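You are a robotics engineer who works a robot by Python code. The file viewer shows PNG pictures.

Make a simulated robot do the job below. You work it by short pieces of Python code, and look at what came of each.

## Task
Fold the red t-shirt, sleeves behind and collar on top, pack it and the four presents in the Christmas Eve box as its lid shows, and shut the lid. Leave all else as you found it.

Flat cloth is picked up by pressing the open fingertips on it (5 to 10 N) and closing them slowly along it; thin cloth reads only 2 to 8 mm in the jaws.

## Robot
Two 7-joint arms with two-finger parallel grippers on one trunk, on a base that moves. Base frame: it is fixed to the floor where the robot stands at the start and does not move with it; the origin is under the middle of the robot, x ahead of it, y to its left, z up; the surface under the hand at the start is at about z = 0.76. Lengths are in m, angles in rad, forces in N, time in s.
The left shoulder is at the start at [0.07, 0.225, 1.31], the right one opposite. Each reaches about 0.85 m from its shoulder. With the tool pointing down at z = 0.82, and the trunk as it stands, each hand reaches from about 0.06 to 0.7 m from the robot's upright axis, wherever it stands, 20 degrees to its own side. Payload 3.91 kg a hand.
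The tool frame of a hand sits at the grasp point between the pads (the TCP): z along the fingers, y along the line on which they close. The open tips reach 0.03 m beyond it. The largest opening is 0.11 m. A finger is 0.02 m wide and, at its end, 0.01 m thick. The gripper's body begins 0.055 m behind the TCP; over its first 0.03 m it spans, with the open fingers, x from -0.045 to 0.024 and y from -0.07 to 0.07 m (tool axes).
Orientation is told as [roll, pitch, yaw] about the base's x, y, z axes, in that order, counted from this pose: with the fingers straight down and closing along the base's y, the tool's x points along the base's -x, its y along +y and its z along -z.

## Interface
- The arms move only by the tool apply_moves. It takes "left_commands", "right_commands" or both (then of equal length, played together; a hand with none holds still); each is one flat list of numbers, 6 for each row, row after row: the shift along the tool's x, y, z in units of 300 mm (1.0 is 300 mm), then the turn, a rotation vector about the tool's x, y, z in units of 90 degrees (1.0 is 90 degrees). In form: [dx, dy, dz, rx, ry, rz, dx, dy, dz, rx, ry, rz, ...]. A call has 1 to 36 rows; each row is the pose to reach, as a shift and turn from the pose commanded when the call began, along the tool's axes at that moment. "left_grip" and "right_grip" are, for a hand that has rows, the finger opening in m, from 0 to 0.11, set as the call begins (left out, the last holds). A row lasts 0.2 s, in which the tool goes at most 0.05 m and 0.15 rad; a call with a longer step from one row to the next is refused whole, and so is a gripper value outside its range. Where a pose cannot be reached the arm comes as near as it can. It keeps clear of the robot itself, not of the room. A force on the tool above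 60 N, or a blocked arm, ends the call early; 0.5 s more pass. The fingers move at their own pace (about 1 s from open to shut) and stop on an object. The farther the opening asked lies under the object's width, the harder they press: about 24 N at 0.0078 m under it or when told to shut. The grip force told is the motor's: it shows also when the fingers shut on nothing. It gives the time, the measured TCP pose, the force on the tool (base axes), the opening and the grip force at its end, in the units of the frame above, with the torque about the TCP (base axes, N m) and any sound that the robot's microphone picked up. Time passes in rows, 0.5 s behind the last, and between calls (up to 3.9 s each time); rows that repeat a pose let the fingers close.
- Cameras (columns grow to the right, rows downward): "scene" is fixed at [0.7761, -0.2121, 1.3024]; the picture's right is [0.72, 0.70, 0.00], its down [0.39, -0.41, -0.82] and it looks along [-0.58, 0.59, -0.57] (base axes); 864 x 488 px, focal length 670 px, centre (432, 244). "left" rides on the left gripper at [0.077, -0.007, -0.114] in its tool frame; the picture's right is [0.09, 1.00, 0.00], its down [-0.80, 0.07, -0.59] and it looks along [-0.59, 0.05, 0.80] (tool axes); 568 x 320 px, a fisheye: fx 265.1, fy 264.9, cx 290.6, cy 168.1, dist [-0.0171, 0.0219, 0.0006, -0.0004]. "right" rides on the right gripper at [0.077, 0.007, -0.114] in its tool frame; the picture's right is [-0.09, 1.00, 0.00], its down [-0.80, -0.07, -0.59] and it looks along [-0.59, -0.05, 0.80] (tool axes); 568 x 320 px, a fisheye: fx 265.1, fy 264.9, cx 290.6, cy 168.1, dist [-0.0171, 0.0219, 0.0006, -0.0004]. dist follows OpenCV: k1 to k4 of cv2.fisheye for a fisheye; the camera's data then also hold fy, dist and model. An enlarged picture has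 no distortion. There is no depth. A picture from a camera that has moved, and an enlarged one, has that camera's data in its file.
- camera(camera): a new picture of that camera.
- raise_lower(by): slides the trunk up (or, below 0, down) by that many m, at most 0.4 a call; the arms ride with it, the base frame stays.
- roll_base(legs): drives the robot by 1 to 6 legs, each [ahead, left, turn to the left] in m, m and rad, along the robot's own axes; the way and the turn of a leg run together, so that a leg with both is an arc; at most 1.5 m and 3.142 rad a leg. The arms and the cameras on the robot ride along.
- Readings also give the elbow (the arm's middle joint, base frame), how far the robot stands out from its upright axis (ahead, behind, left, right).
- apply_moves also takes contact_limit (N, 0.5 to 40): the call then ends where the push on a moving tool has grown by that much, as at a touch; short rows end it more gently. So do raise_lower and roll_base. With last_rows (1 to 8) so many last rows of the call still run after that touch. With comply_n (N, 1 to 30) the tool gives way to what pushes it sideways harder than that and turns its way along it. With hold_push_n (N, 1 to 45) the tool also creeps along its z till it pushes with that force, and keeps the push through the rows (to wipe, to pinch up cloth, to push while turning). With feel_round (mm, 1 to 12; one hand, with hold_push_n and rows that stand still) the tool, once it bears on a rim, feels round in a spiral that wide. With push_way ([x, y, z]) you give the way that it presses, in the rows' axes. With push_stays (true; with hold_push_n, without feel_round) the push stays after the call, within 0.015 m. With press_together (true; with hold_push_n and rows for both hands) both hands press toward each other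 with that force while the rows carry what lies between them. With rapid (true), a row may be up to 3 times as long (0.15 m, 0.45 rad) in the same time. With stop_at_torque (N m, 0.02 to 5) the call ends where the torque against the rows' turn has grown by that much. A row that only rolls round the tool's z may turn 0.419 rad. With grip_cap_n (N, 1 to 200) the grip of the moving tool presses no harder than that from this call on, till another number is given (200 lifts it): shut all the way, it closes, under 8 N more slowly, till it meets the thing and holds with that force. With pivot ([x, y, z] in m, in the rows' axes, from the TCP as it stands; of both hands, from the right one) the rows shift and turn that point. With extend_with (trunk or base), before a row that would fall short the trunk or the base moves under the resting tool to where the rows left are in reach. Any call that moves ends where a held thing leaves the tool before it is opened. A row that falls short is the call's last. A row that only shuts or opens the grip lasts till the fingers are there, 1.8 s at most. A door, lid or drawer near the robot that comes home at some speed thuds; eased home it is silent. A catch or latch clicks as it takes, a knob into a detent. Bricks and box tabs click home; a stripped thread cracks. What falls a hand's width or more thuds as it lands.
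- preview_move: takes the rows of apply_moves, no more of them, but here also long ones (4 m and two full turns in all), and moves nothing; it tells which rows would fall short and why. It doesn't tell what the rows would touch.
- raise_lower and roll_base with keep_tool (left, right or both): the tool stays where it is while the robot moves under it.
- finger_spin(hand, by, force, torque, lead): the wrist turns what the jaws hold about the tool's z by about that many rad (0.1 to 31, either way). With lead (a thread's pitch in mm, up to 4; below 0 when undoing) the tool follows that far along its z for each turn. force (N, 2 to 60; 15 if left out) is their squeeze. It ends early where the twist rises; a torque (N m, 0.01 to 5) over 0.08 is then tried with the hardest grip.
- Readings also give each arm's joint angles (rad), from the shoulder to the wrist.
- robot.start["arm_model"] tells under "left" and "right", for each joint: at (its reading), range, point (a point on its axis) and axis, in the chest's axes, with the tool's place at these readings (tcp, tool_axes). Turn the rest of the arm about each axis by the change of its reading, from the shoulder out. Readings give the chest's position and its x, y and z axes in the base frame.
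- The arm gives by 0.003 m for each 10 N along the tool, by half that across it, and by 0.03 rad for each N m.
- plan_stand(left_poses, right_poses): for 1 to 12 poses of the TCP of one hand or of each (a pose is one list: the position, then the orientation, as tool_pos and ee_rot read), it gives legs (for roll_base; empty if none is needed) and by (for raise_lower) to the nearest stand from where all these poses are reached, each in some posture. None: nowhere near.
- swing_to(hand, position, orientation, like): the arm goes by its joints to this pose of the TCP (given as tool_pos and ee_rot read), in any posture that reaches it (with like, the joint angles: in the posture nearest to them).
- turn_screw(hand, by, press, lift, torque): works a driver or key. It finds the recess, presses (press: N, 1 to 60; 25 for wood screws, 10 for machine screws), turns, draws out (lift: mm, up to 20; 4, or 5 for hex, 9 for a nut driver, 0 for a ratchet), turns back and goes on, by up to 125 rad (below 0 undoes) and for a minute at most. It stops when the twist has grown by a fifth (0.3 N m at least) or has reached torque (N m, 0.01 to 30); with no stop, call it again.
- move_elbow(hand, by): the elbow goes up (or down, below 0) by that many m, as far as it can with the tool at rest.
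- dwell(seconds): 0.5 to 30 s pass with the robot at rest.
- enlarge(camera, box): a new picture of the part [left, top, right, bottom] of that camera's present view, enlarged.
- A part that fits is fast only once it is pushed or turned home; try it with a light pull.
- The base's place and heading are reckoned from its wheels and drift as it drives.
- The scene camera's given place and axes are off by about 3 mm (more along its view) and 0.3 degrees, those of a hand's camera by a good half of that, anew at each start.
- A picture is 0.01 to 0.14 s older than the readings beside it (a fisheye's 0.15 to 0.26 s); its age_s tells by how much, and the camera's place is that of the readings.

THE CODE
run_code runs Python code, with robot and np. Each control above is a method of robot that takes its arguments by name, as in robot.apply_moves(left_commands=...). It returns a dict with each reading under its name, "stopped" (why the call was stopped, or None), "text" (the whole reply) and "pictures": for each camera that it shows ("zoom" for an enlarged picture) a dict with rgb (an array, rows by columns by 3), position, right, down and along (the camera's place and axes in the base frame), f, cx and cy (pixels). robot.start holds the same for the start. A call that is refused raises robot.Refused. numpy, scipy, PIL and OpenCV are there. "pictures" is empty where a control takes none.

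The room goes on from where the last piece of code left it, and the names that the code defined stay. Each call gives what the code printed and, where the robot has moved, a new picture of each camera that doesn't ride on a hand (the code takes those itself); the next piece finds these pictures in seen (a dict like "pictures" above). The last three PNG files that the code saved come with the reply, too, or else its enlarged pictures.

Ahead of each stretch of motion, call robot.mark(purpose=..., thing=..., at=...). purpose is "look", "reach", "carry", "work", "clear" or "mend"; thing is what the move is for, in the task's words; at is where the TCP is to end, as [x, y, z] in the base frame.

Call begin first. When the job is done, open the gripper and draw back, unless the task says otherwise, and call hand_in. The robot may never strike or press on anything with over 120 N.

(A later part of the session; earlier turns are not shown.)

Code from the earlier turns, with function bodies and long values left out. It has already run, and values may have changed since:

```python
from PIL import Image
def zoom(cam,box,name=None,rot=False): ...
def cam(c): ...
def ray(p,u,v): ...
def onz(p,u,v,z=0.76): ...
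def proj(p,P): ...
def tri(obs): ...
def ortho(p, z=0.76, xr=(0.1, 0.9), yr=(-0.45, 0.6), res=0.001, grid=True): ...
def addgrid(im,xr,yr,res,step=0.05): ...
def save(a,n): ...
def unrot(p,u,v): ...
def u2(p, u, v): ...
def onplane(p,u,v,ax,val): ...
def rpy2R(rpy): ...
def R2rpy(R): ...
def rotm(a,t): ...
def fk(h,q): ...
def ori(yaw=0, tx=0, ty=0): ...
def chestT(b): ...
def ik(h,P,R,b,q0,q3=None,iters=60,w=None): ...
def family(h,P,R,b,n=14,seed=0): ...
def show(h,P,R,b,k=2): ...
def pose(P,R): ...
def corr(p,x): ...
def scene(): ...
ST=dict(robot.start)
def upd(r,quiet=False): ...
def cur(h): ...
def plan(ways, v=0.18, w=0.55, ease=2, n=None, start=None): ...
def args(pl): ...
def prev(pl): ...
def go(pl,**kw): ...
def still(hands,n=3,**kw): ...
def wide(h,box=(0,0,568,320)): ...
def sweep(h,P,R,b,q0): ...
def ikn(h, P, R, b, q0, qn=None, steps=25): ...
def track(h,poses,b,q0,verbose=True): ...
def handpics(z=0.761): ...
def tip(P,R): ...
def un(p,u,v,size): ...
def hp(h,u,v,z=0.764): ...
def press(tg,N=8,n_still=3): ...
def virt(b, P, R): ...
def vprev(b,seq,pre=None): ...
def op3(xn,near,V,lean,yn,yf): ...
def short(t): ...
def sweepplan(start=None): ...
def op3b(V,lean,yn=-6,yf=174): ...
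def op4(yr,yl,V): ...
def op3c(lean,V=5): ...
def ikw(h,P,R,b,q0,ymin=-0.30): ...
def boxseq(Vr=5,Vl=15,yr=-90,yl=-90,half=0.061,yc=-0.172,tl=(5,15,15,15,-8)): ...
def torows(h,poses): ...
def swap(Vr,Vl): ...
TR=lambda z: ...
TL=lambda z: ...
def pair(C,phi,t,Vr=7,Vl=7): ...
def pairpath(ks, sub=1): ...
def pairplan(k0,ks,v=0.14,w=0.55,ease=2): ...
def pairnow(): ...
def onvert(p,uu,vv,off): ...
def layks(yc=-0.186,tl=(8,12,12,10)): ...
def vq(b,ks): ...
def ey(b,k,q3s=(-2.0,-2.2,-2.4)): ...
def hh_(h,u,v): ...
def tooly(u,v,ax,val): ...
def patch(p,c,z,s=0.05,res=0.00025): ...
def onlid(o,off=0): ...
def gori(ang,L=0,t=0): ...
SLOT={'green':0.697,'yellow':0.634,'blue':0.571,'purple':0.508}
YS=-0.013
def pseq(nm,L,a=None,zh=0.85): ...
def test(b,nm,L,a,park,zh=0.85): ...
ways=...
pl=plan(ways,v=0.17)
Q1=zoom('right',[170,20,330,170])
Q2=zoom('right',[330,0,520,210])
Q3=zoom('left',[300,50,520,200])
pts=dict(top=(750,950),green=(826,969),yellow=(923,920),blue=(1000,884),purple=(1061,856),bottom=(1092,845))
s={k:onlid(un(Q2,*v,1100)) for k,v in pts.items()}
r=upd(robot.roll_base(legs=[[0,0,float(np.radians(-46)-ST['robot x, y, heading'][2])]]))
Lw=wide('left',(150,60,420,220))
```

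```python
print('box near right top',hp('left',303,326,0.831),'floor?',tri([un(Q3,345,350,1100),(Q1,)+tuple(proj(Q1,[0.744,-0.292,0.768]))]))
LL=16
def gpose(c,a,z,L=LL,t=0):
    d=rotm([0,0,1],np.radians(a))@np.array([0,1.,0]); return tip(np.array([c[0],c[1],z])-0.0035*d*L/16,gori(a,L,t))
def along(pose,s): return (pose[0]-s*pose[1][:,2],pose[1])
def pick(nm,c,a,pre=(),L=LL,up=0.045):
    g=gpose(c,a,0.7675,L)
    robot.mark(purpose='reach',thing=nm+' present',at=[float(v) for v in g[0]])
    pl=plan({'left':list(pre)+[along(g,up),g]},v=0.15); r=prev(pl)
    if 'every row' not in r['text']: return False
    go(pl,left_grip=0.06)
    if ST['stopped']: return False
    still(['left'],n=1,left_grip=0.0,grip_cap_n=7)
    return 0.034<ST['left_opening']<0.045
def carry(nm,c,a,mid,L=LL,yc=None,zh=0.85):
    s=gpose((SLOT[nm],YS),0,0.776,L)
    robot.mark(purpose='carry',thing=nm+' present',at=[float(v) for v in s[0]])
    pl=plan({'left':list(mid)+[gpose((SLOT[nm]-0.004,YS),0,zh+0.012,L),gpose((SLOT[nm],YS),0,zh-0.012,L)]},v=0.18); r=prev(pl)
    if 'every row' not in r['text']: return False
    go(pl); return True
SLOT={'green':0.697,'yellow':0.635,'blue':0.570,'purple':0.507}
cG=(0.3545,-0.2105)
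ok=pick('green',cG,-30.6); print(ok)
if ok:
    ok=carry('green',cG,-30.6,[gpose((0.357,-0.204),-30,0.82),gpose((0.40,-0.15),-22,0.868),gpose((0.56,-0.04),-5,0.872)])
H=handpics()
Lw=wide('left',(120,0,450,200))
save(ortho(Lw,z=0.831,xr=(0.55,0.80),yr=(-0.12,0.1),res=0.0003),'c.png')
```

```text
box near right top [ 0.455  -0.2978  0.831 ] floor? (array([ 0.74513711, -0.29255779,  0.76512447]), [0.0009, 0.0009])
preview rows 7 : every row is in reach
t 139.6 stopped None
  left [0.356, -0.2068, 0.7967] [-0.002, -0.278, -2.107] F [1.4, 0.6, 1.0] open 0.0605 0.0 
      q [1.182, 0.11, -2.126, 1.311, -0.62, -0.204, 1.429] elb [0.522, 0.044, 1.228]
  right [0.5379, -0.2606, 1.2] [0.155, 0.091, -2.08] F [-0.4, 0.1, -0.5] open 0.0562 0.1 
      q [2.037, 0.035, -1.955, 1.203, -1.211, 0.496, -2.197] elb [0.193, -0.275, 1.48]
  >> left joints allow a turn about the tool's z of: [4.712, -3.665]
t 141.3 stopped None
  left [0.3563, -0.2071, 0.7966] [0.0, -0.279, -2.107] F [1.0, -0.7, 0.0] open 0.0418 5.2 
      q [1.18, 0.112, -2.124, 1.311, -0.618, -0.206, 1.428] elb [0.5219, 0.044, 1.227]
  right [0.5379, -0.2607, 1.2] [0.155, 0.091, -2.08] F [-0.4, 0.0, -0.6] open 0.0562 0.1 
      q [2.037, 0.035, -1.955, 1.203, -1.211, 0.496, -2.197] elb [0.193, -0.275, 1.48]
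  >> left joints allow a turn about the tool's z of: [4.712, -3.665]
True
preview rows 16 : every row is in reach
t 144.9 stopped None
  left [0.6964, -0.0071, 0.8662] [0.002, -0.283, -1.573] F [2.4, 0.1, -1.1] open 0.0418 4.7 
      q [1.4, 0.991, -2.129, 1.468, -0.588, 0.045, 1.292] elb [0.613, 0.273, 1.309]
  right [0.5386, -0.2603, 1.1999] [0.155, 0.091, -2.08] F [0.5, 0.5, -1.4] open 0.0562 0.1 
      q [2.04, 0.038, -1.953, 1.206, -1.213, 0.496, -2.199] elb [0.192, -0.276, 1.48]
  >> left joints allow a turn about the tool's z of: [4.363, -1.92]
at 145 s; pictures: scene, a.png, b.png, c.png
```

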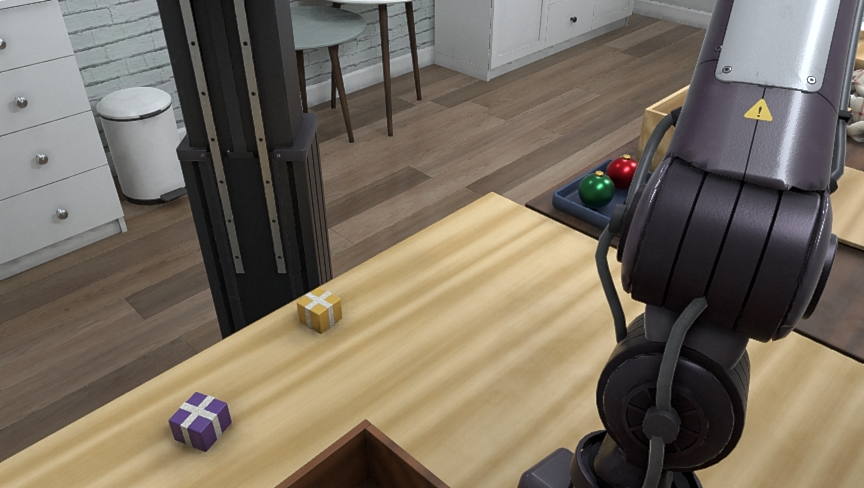

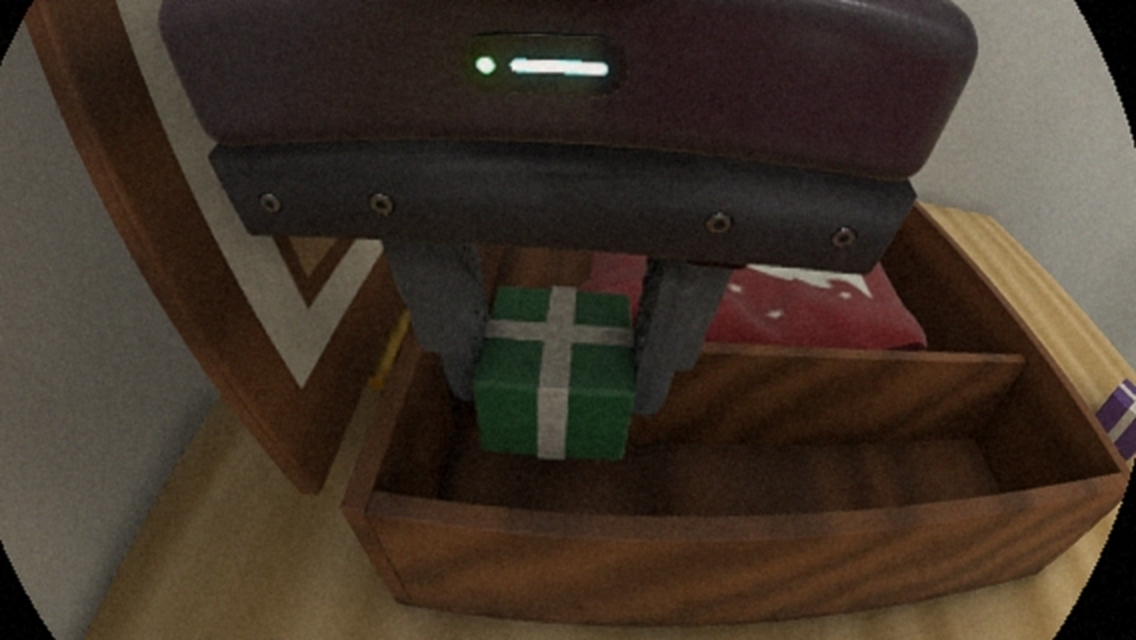

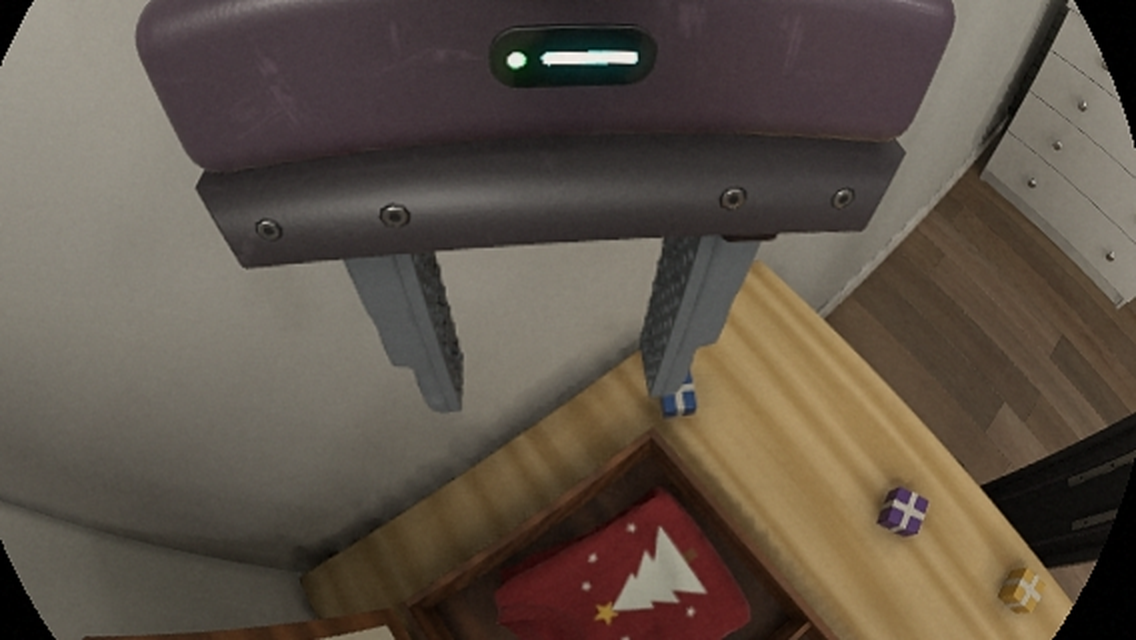

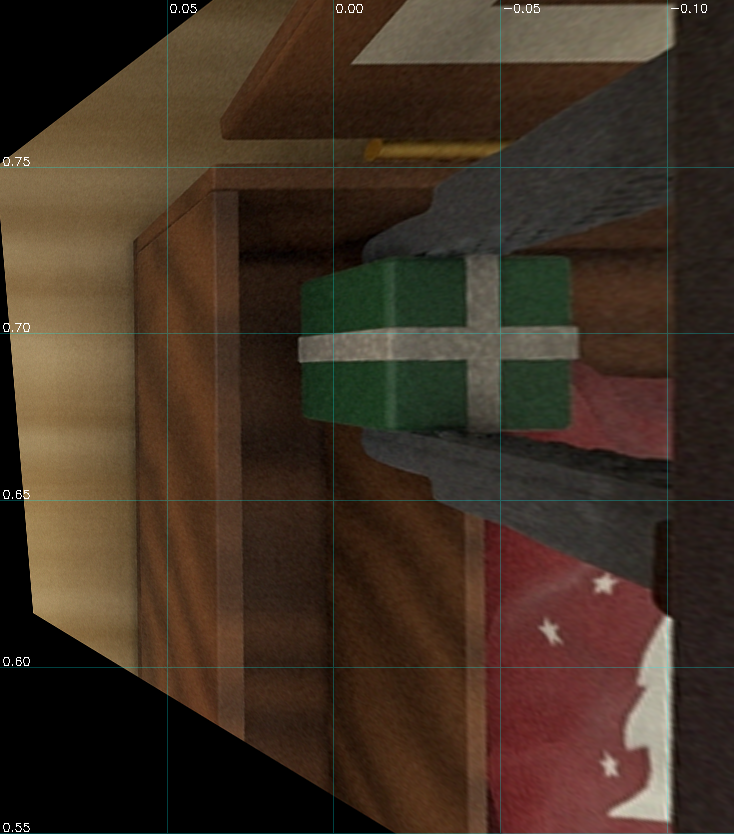

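```python
def setdown(nm,L=LL,zend=0.771,zfast=0.781):
    go(plan({'left':[gpose((SLOT[nm],YS),0,zfast,L)]},v=0.11,ease=1))
    if ST['stopped']: return False
    p0=cur('left')[0]; P,R=gpose((SLOT[nm],YS),0,zend,L)
    go({'left':[(p0+(P-p0)*k/3,R) for k in (1,2,3)]},contact_limit=5)
    print('tip z',(cur('left')[0]+0.03*cur('left')[1][:,2]).round(4))
    return True
ok=setdown('green')
H=handpics()
```

```text
t 146.1 stopped None
  left [0.6977, -0.0083, 0.8101] [0.0, -0.283, -1.564] F [0.6, 1.8, 0.0] open 0.0418 5.4 
      q [1.246, 0.881, -2.112, 1.292, -0.482, 0.077, 1.281] elb [0.61, 0.247, 1.275]
  right [0.5388, -0.2599, 1.1999] [0.155, 0.089, -2.081] F [0.6, 0.6, -1.2] open 0.0562 0.1 
      q [2.04, 0.038, -1.953, 1.206, -1.213, 0.497, -2.199] elb [0.192, -0.276, 1.48]
  >> left joints allow a turn about the tool's z of: [4.538, -4.363]
t 147.2 stopped None
  left [0.6972, -0.0079, 0.8018] [0.0, -0.271, -1.573] F [0.0, 2.2, 3.7] open 0.0421 4.9 
      q [1.225, 0.855, -2.112, 1.253, -0.48, 0.087, 1.276] elb [0.608, 0.24, 1.27]
  right [0.5382, -0.2596, 1.2003] [0.155, 0.091, -2.08] F [0.8, 0.4, -1.7] open 0.0562 0.0 
      q [2.039, 0.037, -1.955, 1.204, -1.213, 0.497, -2.199] elb [0.192, -0.275, 1.479]
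  >> left joints allow a turn about the tool's z of: [4.538, -4.538]
tip z [ 0.6972 -0.0159  0.7729]
at 147 s; pictures: scene, a.png, b.png
```

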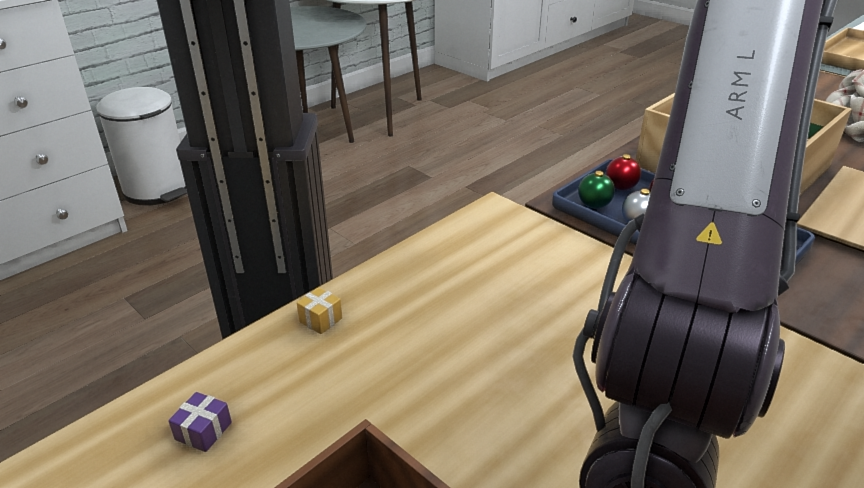

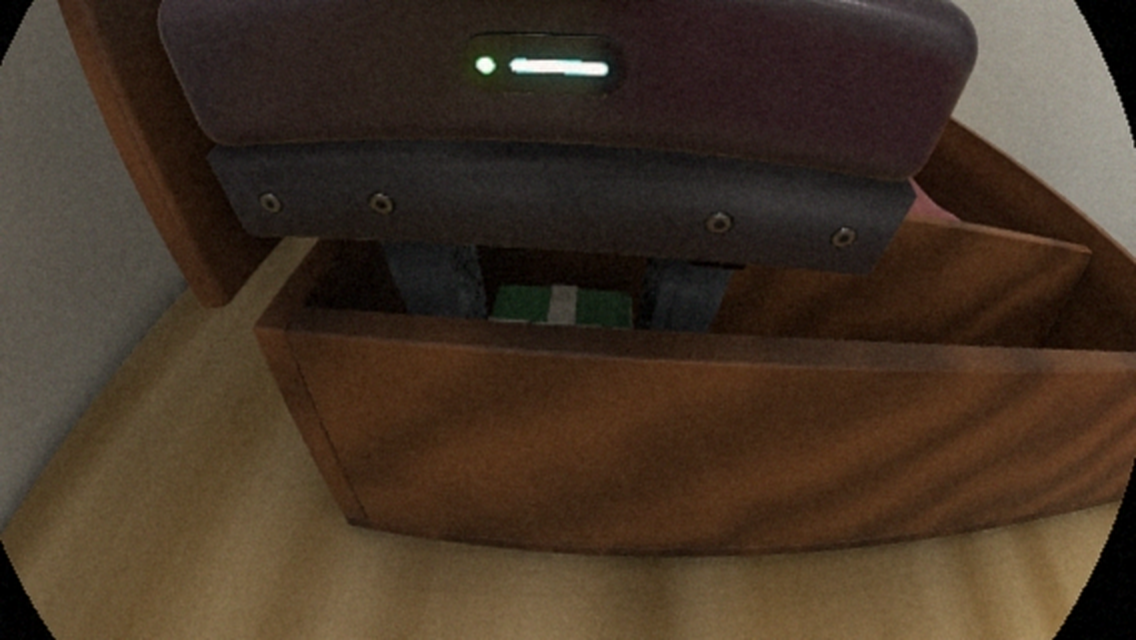

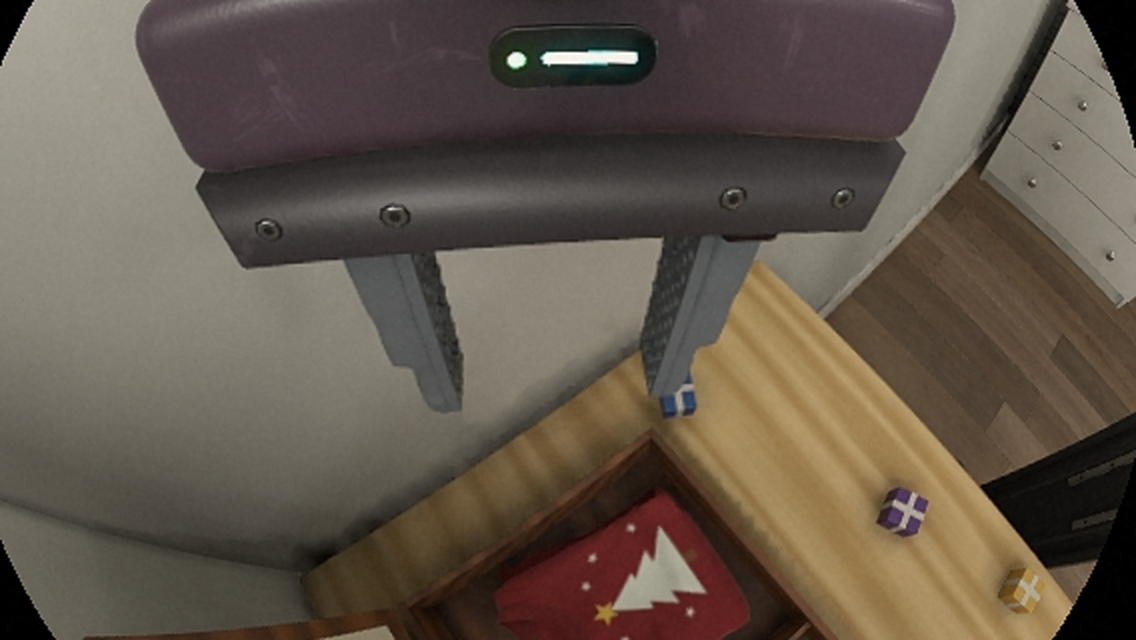

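```python
def release(nm):
    robot.mark(purpose='clear',thing=nm+' present',at=[SLOT[nm],YS,0.88])
    still(['left'],n=1,left_grip=0.049)
    return [gpose((SLOT[nm]-0.001,YS),0,0.815),gpose((SLOT[nm]-0.012,YS-0.003),0,0.855)]
def look(c,name='c.png',s=0.05):
    p=cam('left'); uv=proj(p,[c[0],c[1],0.785]); z=zoom('left',[int(uv[0]-70),max(0,int(uv[1]-70)),int(uv[0]+70),min(320,int(uv[1]+70))])
    xr=(c[0]-s,c[0]+s);yr=(c[1]-s,c[1]+s)
    save(addgrid(ortho(z,z=0.7905,xr=xr,yr=yr,res=0.000125,grid=False),xr,yr,0.000125,step=0.01),name); return z
out=release('green')
cB=(0.395,-0.316)
robot.mark(purpose='reach',thing='blue present',at=[0.397,-0.312,0.797])
g=gpose(cB,-30,0.7675)
pl=plan({'left':out+[gpose((0.56,-0.10),-10,0.868),gpose((0.43,-0.255),-27,0.858),along(g,0.055)]},v=0.2)
r=prev({'left':pl['left']+[g]})
if 'every row' in r['text']:
    go(pl); look(cB)
```

```text
t 148.3 stopped None
  left [0.6972, -0.0083, 0.8014] [-0.003, -0.271, -1.573] F [0.1, 1.2, -0.7] open 0.049 0.1 
      q [1.225, 0.855, -2.11, 1.255, -0.482, 0.087, 1.276] elb [0.608, 0.24, 1.27]
  right [0.5388, -0.26, 1.2] [0.155, 0.089, -2.08] F [0.6, -0.2, -1.7] open 0.0562 0.0 
      q [2.04, 0.038, -1.953, 1.204, -1.213, 0.497, -2.199] elb [0.192, -0.276, 1.479]
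  >> left joints allow a turn about the tool's z of: [4.538, -4.538]
preview rows 16 : every row is in reach
t 151.7 stopped None
  left [0.4032, -0.2989, 0.8482] [0.002, -0.283, -2.093] F [1.0, -0.7, -1.1] open 0.049 0.1 
      q [1.246, -0.023, -1.993, 0.995, -0.775, -0.002, 1.339] elb [0.498, 0.01, 1.247]
  right [0.5377, -0.2607, 1.2001] [0.155, 0.091, -2.08] F [0.9, -1.3, -1.5] open 0.0562 0.0 
      q [2.04, 0.035, -1.953, 1.204, -1.213, 0.496, -2.197] elb [0.193, -0.275, 1.48]
  >> left joints allow a turn about the tool's z of: [4.712, -2.967]
at 152 s; pictures: scene, c.png
```

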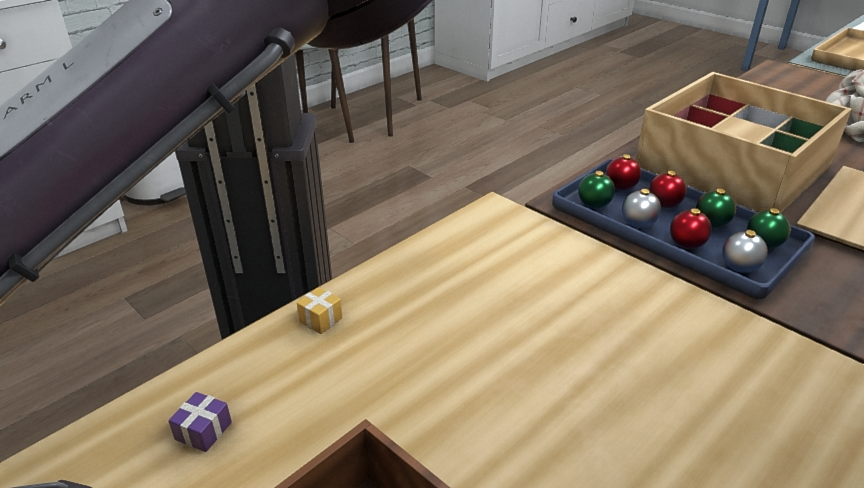

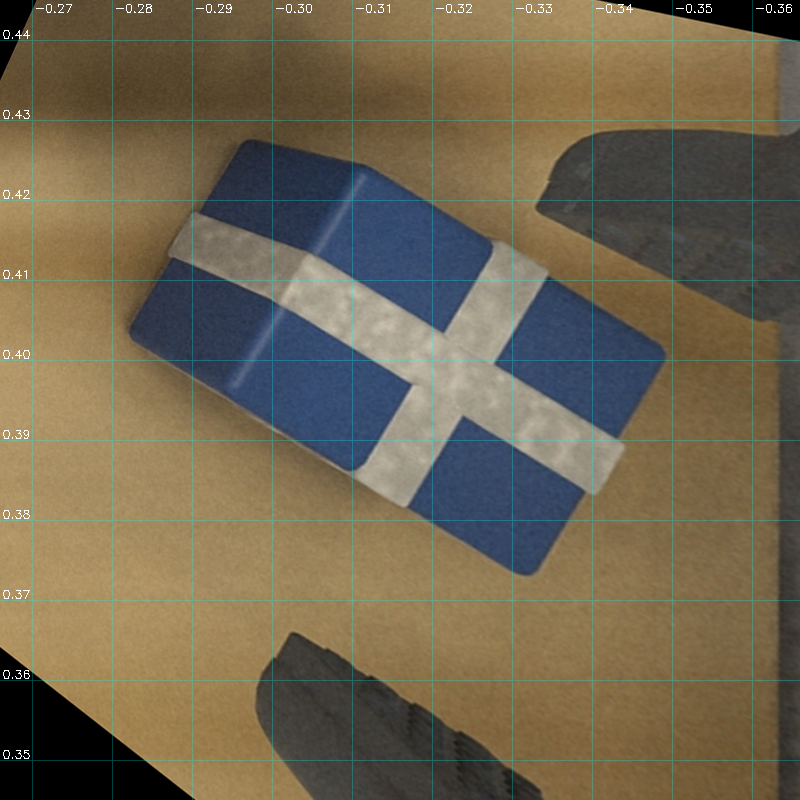

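```python
def pick2(nm,c,a,L=LL,wmin=0.028,wmax=0.05,zt=0.7665):
    g=gpose(c,a,zt,L)
    robot.mark(purpose='reach',thing=nm+' present',at=[float(v) for v in g[0]])
    pl=plan({'left':[along(g,0.03),g]},v=0.11,ease=1); r=prev(pl)
    if 'every row' not in r['text']: return False
    go(pl,left_grip=0.058)
    if ST['stopped']: return False
    still(['left'],n=1,left_grip=0.0,grip_cap_n=7)
    return wmin<ST['left_opening']<wmax
cB=(0.3966,-0.3255)
ok=pick2('blue',cB,-30.3); print(ok)
if ok:
    ok=carry('blue',cB,-30.3,[gpose((0.399,-0.315),-30,0.80),gpose((0.405,-0.27),-28,0.853),gpose((0.47,-0.14),-15,0.872)])
    H=handpics()
```

```text
preview rows 4 : every row is in reach
t 153.6 stopped None
  left [0.4007, -0.3206, 0.7951] [0.002, -0.272, -2.1] F [0.6, 0.3, -0.2] open 0.058 0.0 
      q [1.089, -0.253, -2.075, 0.529, -0.726, 0.15, 1.211] elb [0.427, -0.014, 1.209]
  right [0.5377, -0.2609, 1.2] [0.155, 0.091, -2.08] F [0.7, -1.5, -1.2] open 0.0562 0.1 
      q [2.04, 0.035, -1.953, 1.204, -1.213, 0.497, -2.197] elb [0.193, -0.275, 1.48]
  >> left joints allow a turn about the tool's z of: [4.712, -2.967]
t 155.8 stopped None
  left [0.4003, -0.3211, 0.7959] [0.0, -0.272, -2.1] F [0.8, 0.8, -0.3] open 0.0356 4.5 
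      q [1.091, -0.253, -2.073, 0.529, -0.73, 0.15, 1.211] elb [0.427, -0.014, 1.21]
  right [0.5376, -0.2611, 1.2] [0.155, 0.091, -2.08] F [0.6, -1.6, -1.1] open 0.0562 0.0 
      q [2.04, 0.035, -1.953, 1.204, -1.213, 0.497, -2.197] elb [0.193, -0.275, 1.48]
  >> left joints allow a turn about the tool's z of: [4.712, -2.967]
True
preview rows 15 : every row is in reach
t 160.1 stopped None
  left [0.5704, -0.0087, 0.8643] [-0.005, -0.285, -1.571] F [1.1, 1.1, -0.6] open 0.0356 4.2 
      q [1.312, 1.042, -2.087, 1.831, -0.574, -0.271, 1.424] elb [0.608, 0.29, 1.298]
  right [0.5387, -0.26, 1.1999] [0.155, 0.091, -2.08] F [0.4, -1.7, -1.8] open 0.0562 0.0 
      q [2.039, 0.037, -1.955, 1.203, -1.213, 0.497, -2.201] elb [0.193, -0.275, 1.479]
  >> left joints allow a turn about the tool's z of: [4.538, -1.745]
at 160 s; pictures: scene, a.png, b.png
```

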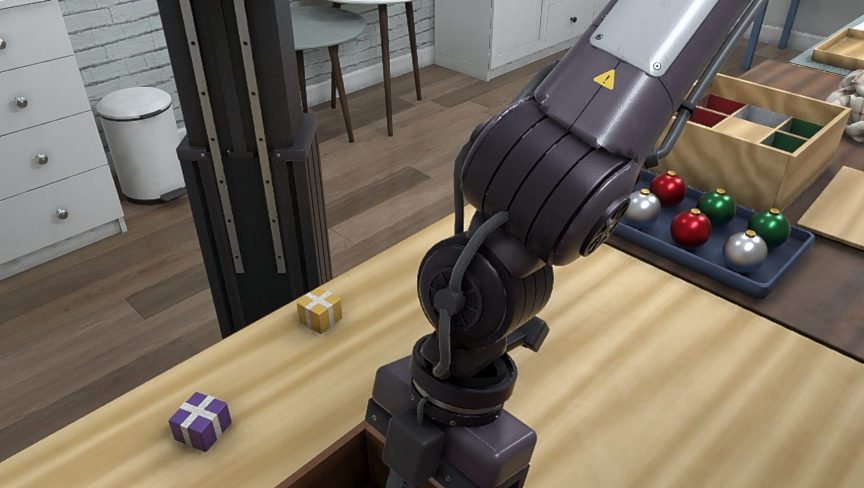

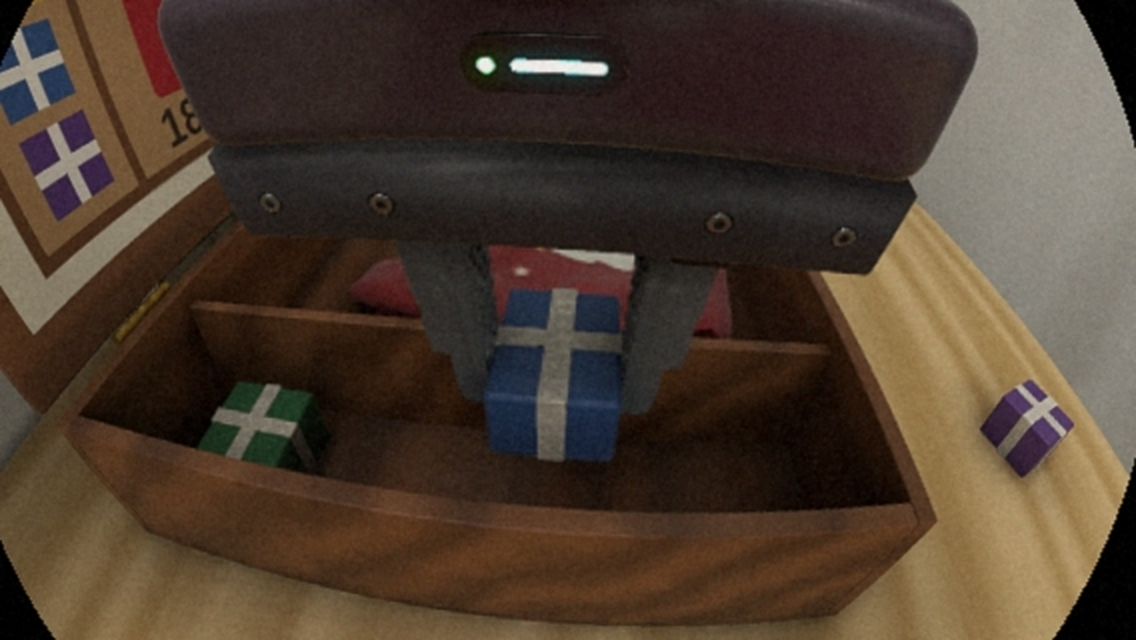

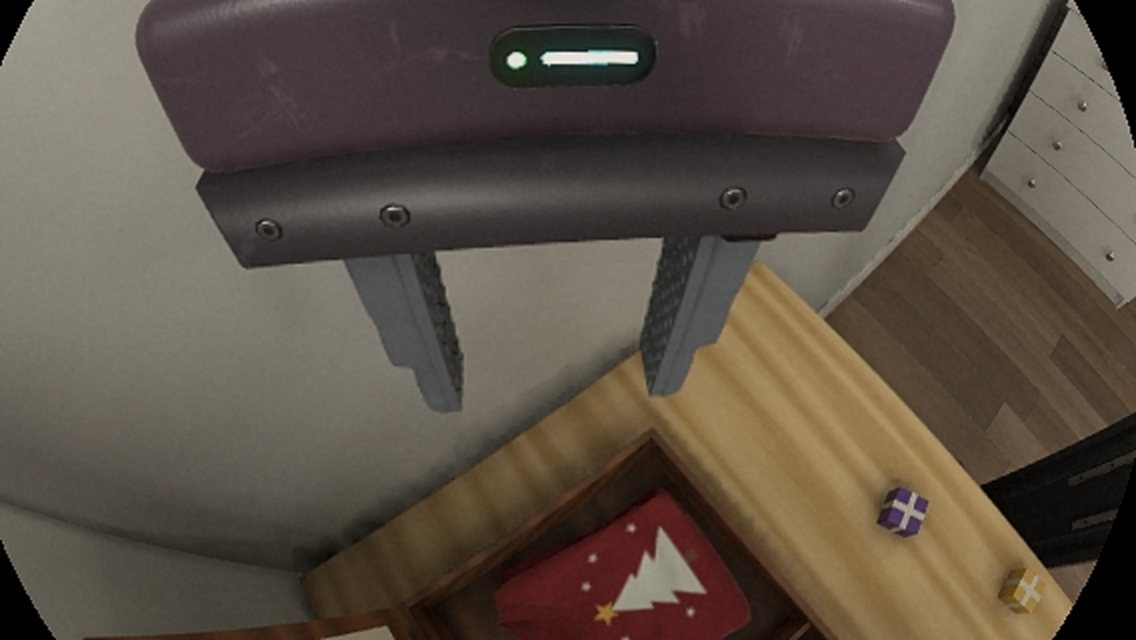

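```python
ok=setdown('blue',zend=0.7705,zfast=0.779)
if ok:
    robot.mark(purpose='clear',thing='blue present',at=[SLOT['blue'],YS,0.88])
    still(['left'],n=1,left_grip=0.045)
    out=[gpose((SLOT['blue']-0.001,YS),0,0.815),gpose((SLOT['blue']-0.015,YS-0.001),1,0.853)]
    cP=(0.298,-0.0505); g=gpose(cP,20.5,0.7675)
    robot.mark(purpose='reach',thing='purple present',at=[float(v) for v in g[0]])
    pl=plan({'left':out+[gpose((0.43,-0.025),11,0.862),gpose((0.32,-0.035),19,0.848),along(g,0.055)]},v=0.2)
    r=prev({'left':pl['left']+[g]})
    if 'every row' in r['text']:
        go(pl); look(cP)
```

```text
t 161.8 stopped None
  left [0.5701, -0.0075, 0.8086] [0.0, -0.279, -1.574] F [1.1, 0.0, -0.7] open 0.0356 4.7 
      q [1.206, 0.932, -2.129, 1.672, -0.442, -0.255, 1.389] elb [0.607, 0.264, 1.271]
  right [0.5387, -0.26, 1.2] [0.155, 0.091, -2.08] F [0.7, -2.1, -2.1] open 0.0562 0.1 
      q [2.04, 0.037, -1.955, 1.203, -1.213, 0.499, -2.201] elb [0.193, -0.275, 1.479]
  >> left joints allow a turn about the tool's z of: [4.538, -1.745]
t 162.8 stopped None
  left [0.5705, -0.008, 0.8005] [0.0, -0.281, -1.573] F [0.1, 0.3, 4.1] open 0.0356 4.6 
      q [1.183, 0.915, -2.128, 1.641, -0.424, -0.248, 1.382] elb [0.606, 0.26, 1.266]
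  right [0.5382, -0.2596, 1.2003] [0.155, 0.091, -2.08] F [1.1, -2.0, -1.6] open 0.0562 0.0 
      q [2.039, 0.037, -1.955, 1.201, -1.213, 0.499, -2.201] elb [0.193, -0.275, 1.479]
  >> left joints allow a turn about the tool's z of: [4.538, -1.92]
tip z [ 0.5705 -0.0163  0.7717]
t 164.1 stopped None
  left [0.5703, -0.0081, 0.8005] [-0.002, -0.279, -1.573] F [-0.1, -0.3, -0.1] open 0.0446 0.1 
      q [1.185, 0.915, -2.126, 1.644, -0.428, -0.248, 1.384] elb [0.606, 0.26, 1.266]
  right [0.5386, -0.26, 1.2] [0.155, 0.089, -2.08] F [1.1, -1.2, -1.4] open 0.0562 0.0 
      q [2.04, 0.037, -1.955, 1.203, -1.213, 0.499, -2.201] elb [0.193, -0.275, 1.479]
  >> left joints allow a turn about the tool's z of: [4.538, -1.92]
preview rows 13 : every row is in reach
t 166.8 stopped None
  left [0.2902, -0.034, 0.8468] [0.005, -0.281, -1.206] F [-0.5, -0.6, -2.6] open 0.0446 0.0 
      q [0.932, 0.396, -1.984, 1.974, -0.932, -1.045, 2.51] elb [0.546, 0.138, 1.174]
  right [0.5382, -0.2605, 1.1997] [0.155, 0.091, -2.08] F [-0.1, -2.1, -0.8] open 0.0562 0.0 
      q [2.039, 0.031, -1.957, 1.197, -1.213, 0.501, -2.203] elb [0.194, -0.274, 1.479]
  >> left joints allow a turn about the tool's z of: [6.109, -3.84]
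at 167 s; pictures: scene, c.png
```

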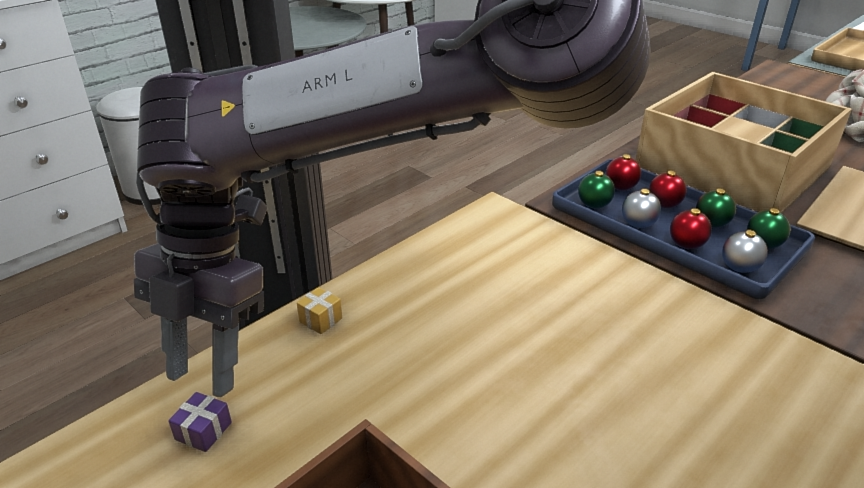

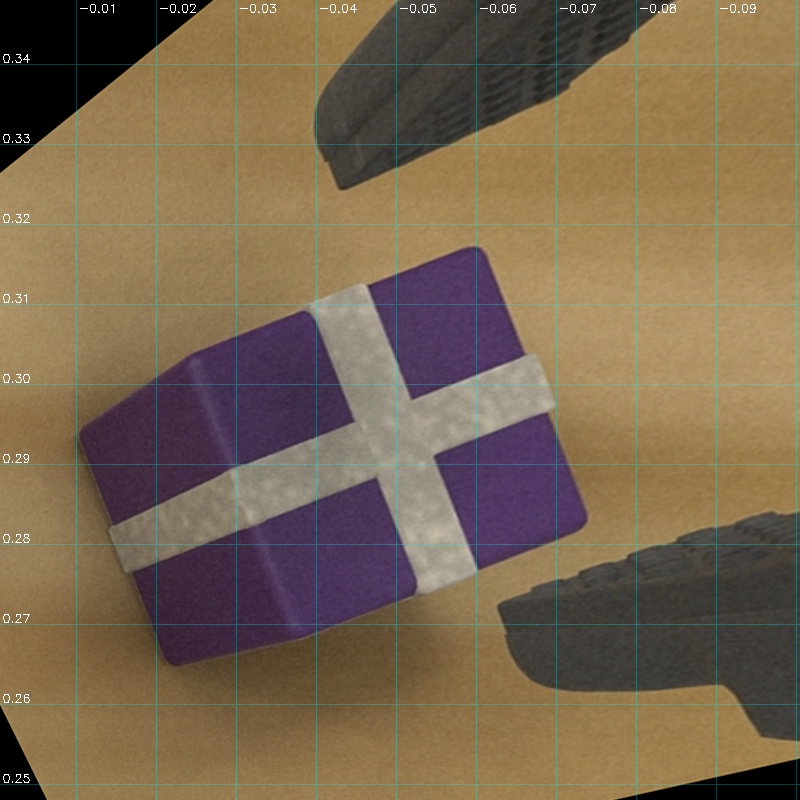

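```python
def pick2(nm,c,a,L=LL,wmin=0.028,wmax=0.05,zt=0.7675):
    g=gpose(c,a,zt,L)
    robot.mark(purpose='reach',thing=nm+' present',at=[float(v) for v in g[0]])
    pl=plan({'left':[along(g,0.036),g]},v=0.075,ease=2); r=prev(pl)
    if 'every row' not in r['text']: return False
    go(pl,left_grip=0.058)
    if ST['stopped']: return False
    still(['left'],n=1,left_grip=0.0,grip_cap_n=7)
    return wmin<ST['left_opening']<wmax
cP=(0.2932,-0.0494)
ok=pick2('purple',cP,20.6); print(ok)
if ok:
    ok=carry('purple',cP,20.6,[gpose((0.295,-0.046),20,0.80),gpose((0.345,-0.035),15,0.855),gpose((0.43,-0.02),6,0.868)])
    H=handpics()
    print('near wall inner',hp('left',0,0,0.831) if False else '')
    Lw=wide('left',(120,0,450,200)); save(ortho(Lw,z=0.831,xr=(0.42,0.65),yr=(-0.12,0.1),res=0.0003),'c.png')
```

```text
preview rows 6 : every row is in reach
t 168.4 stopped None
  left [0.2917, -0.0448, 0.7959] [0.003, -0.279, -1.215] F [0.9, 0.7, -1.8] open 0.0576 0.1 
      q [0.944, 0.328, -2.121, 1.806, -0.665, -0.965, 2.351] elb [0.536, 0.121, 1.171]
  right [0.5381, -0.2604, 1.2] [0.155, 0.091, -2.08] F [0.0, -2.3, -0.8] open 0.0562 0.0 
      q [2.04, 0.033, -1.955, 1.197, -1.215, 0.501, -2.201] elb [0.193, -0.274, 1.479]
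  >> left joints allow a turn about the tool's z of: [5.934, -3.491]
t 170.1 stopped None
  left [0.2919, -0.0442, 0.7965] [-0.002, -0.276, -1.215] F [1.2, -0.1, 0.1] open 0.04 6.8 
      q [0.946, 0.333, -2.119, 1.812, -0.665, -0.958, 2.346] elb [0.537, 0.122, 1.172]
  right [0.5381, -0.2604, 1.1999] [0.155, 0.091, -2.08] F [0.0, -2.2, -0.7] open 0.0562 0.1 
      q [2.04, 0.033, -1.955, 1.197, -1.215, 0.501, -2.203] elb [0.193, -0.274, 1.479]
  >> left joints allow a turn about the tool's z of: [5.934, -3.491]
True
preview rows 11 : every row is in reach
t 172.8 stopped None
  left [0.5068, -0.0079, 0.8668] [0.002, -0.278, -1.569] F [0.5, -0.8, -1.5] open 0.0396 7.0 
      q [1.307, 0.995, -2.14, 1.976, -0.559, -0.433, 1.538] elb [0.61, 0.277, 1.293]
  right [0.5384, -0.2601, 1.2] [0.155, 0.091, -2.08] F [0.1, -1.6, -1.2] open 0.0562 0.0 
      q [2.04, 0.037, -1.955, 1.201, -1.213, 0.499, -2.201] elb [0.193, -0.275, 1.479]
  >> left joints allow a turn about the tool's z of: [4.712, -1.571]
near wall inner
at 173 s; pictures: scene, a.png, b.png, c.png
```

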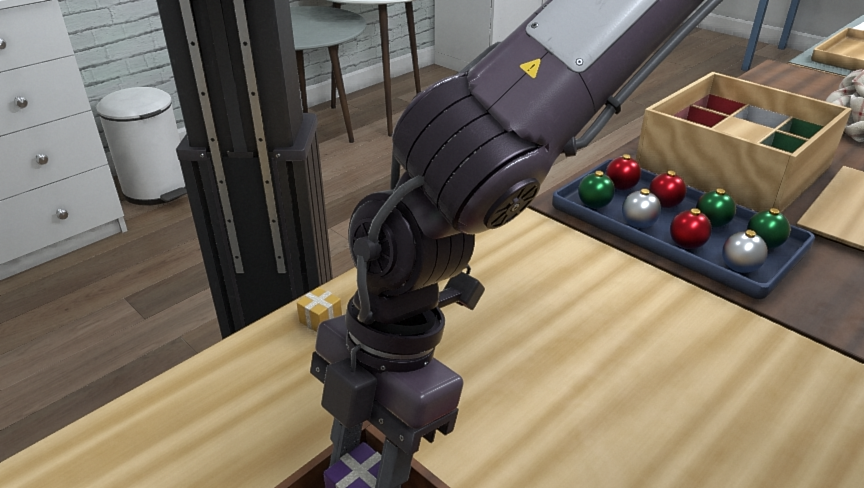

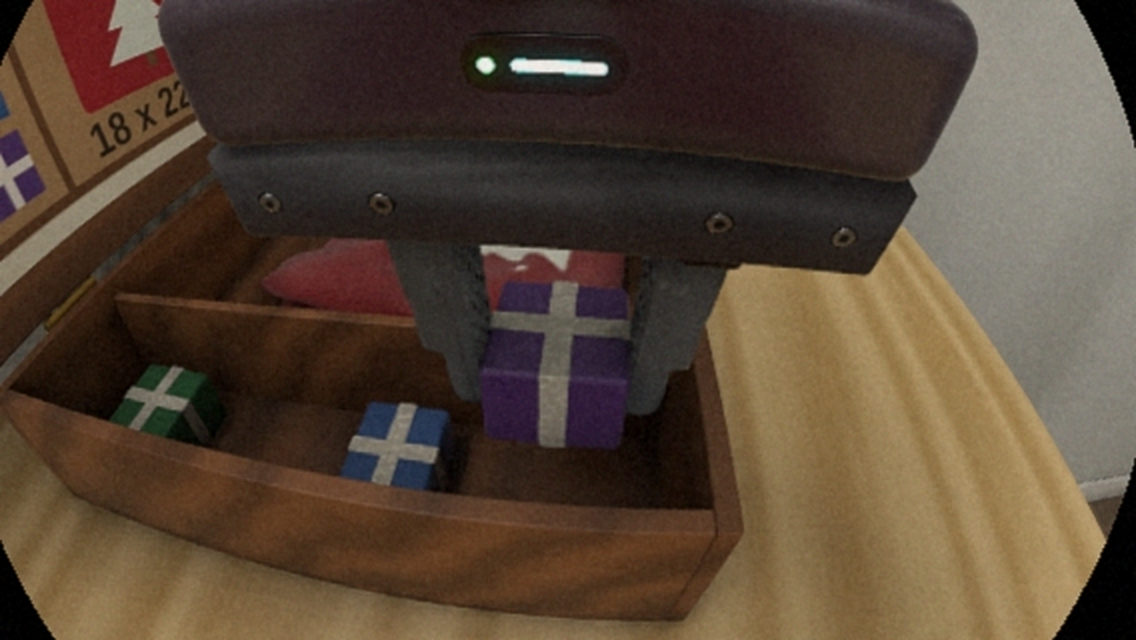

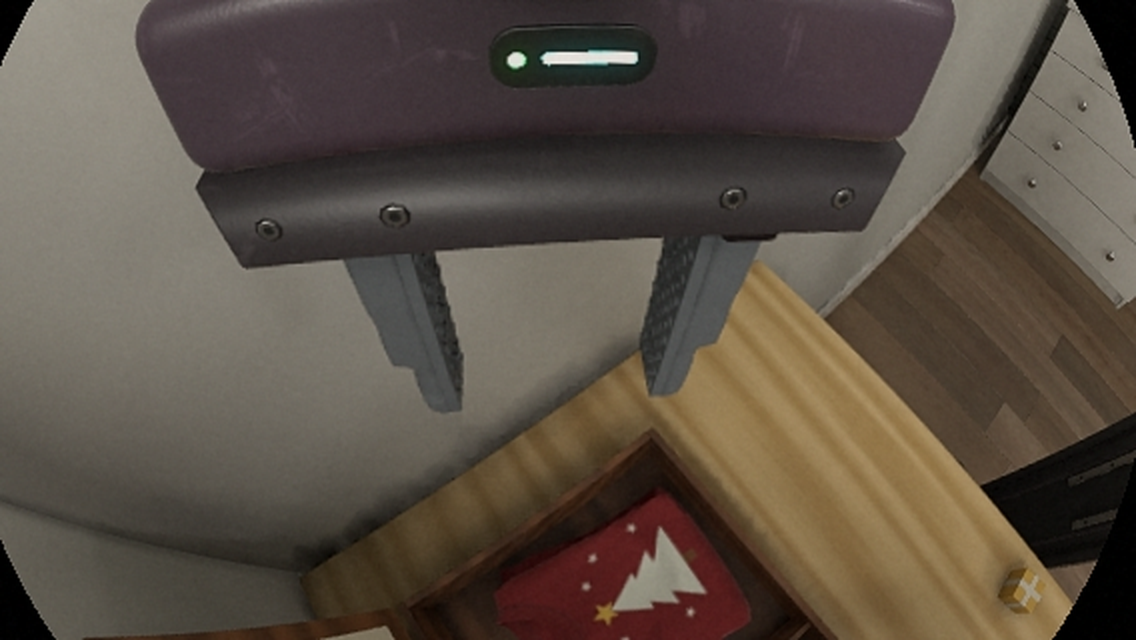

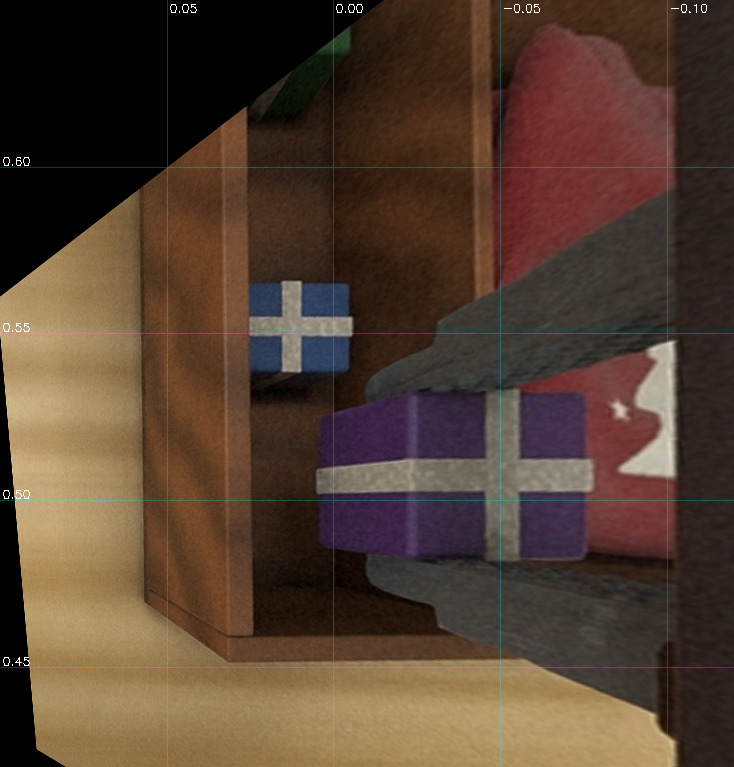

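```python
ok=setdown('purple',zend=0.7715,zfast=0.780)
if ok:
    robot.mark(purpose='clear',thing='purple present',at=[SLOT['purple'],YS,0.88])
    still(['left'],n=1,left_grip=0.047)
    cY=(0.2455,0.135)
    for a,L in ((7,16),(7,20),(-83,16),(-83,20)):
        out=[gpose((SLOT['purple'],YS),0,0.815),gpose((SLOT['purple']-0.008,YS+0.008),a*0.05,0.853)]
        g=gpose(cY,a,0.7675,L)
        pl=plan({'left':out+[gpose((0.42,0.06),a*0.5,0.855,L),gpose((0.30,0.135),a*0.95,0.828,L),along(g,0.045)]},v=0.2,w=0.65)
        print(a,L,len(pl['left']),short(robot.preview_move(**args({'left':pl['left']+[g]}))['text']))
```

```text
t 173.9 stopped None
  left [0.5074, -0.0085, 0.8092] [0.002, -0.279, -1.567] F [-0.6, -0.4, -1.1] open 0.0396 6.1 
      q [1.175, 0.894, -2.154, 1.801, -0.415, -0.415, 1.466] elb [0.605, 0.255, 1.262]
  right [0.5386, -0.2596, 1.2001] [0.155, 0.089, -2.08] F [0.0, -2.1, -1.0] open 0.0562 0.0 
      q [2.04, 0.035, -1.955, 1.201, -1.213, 0.499, -2.201] elb [0.193, -0.275, 1.479]
  >> left joints allow a turn about the tool's z of: [4.712, -1.745]
t 175.2 stopped stopped in row 3 (left hand): the force on the tool changed by as much as was asked; the commanded pose now lies on the row's line, as far along as the tool got
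  left [0.5068, -0.0082, 0.8019] [0.0, -0.277, -1.576] F [1.2, -1.0, -0.7] open 0.0396 7.1 
      q [1.157, 0.881, -2.154, 1.778, -0.401, -0.407, 1.452] elb [0.604, 0.253, 1.258]
  right [0.5388, -0.26, 1.1997] [0.155, 0.091, -2.08] F [-0.1, -1.7, -1.1] open 0.0562 0.1 
      q [2.039, 0.035, -1.955, 1.199, -1.213, 0.499, -2.201] elb [0.193, -0.275, 1.479]
  >> left joints allow a turn about the tool's z of: [4.538, -1.745]
  >> stopped in row 3 (left hand): the force on the tool changed by as much as was asked; the commanded pose now lies on the row's line, as far along as the tool got
tip z [ 0.5068 -0.0164  0.773 ]
t 176.0 stopped None
  left [0.5066, -0.0084, 0.8021] [-0.002, -0.277, -1.576] F [1.0, -1.1, -0.3] open 0.0468 0.0 
      q [1.157, 0.881, -2.154, 1.778, -0.401, -0.405, 1.452] elb [0.604, 0.253, 1.258]
  right [0.5386, -0.26, 1.2] [0.155, 0.089, -2.08] F [-0.2, -1.7, -1.3] open 0.0562 0.1 
      q [2.04, 0.035, -1.955, 1.201, -1.213, 0.499, -2.201] elb [0.193, -0.275, 1.479]
  >> left joints allow a turn about the tool's z of: [4.538, -1.745]
7 16 12 OK
7 20 12 OK
-83 16 16 OK
-83 20 16 OK
at 176 s; pictures: scene
```

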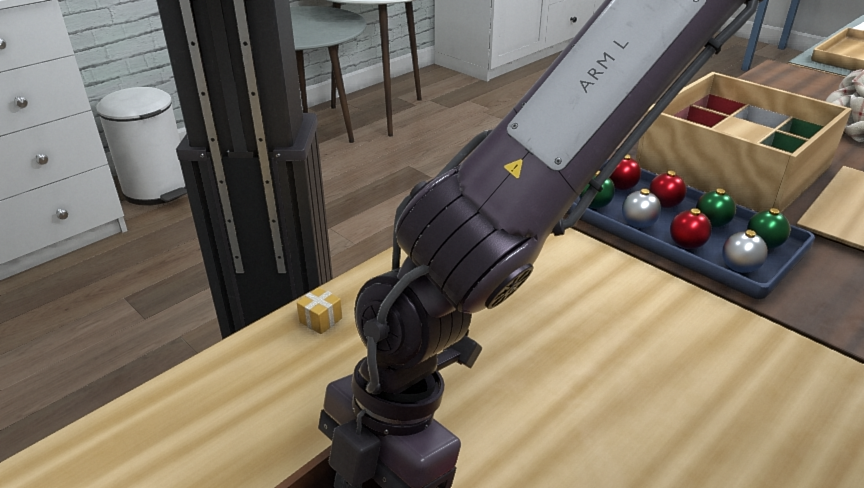

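```python
a,L=7,16; g=gpose(cY,a,0.7675,L)
out=[gpose((SLOT['purple'],YS),0,0.815),gpose((SLOT['purple']-0.008,YS+0.008),0,0.853)]
pl=plan({'left':out+[gpose((0.42,0.06),3,0.855,L),gpose((0.30,0.135),6.5,0.83,L),along(g,0.048)]},v=0.2,w=0.65)
robot.mark(purpose='reach',thing='yellow present',at=[float(v) for v in g[0]])
r=prev({'left':pl['left']+[g]})
if 'every row' in r['text']:
    go(pl); look(cY)
```

```text
preview rows 13 : every row is in reach
t 179.0 stopped None
  left [0.2428, 0.1532, 0.8412] [0.0, -0.284, -1.447] F [1.9, 0.3, -1.7] open 0.0468 0.0 
      q [0.211, 0.89, -2.147, 2.157, 0.981, -0.937, 0.37] elb [0.5, 0.361, 1.151]
  right [0.5387, -0.26, 1.1996] [0.155, 0.089, -2.08] F [0.1, -1.4, -0.5] open 0.0562 0.0 
      q [2.037, 0.03, -1.958, 1.19, -1.213, 0.503, -2.206] elb [0.194, -0.274, 1.478]
  >> left joints allow a turn about the tool's z of: [3.665, -3.316]
at 179 s; pictures: scene, c.png
```

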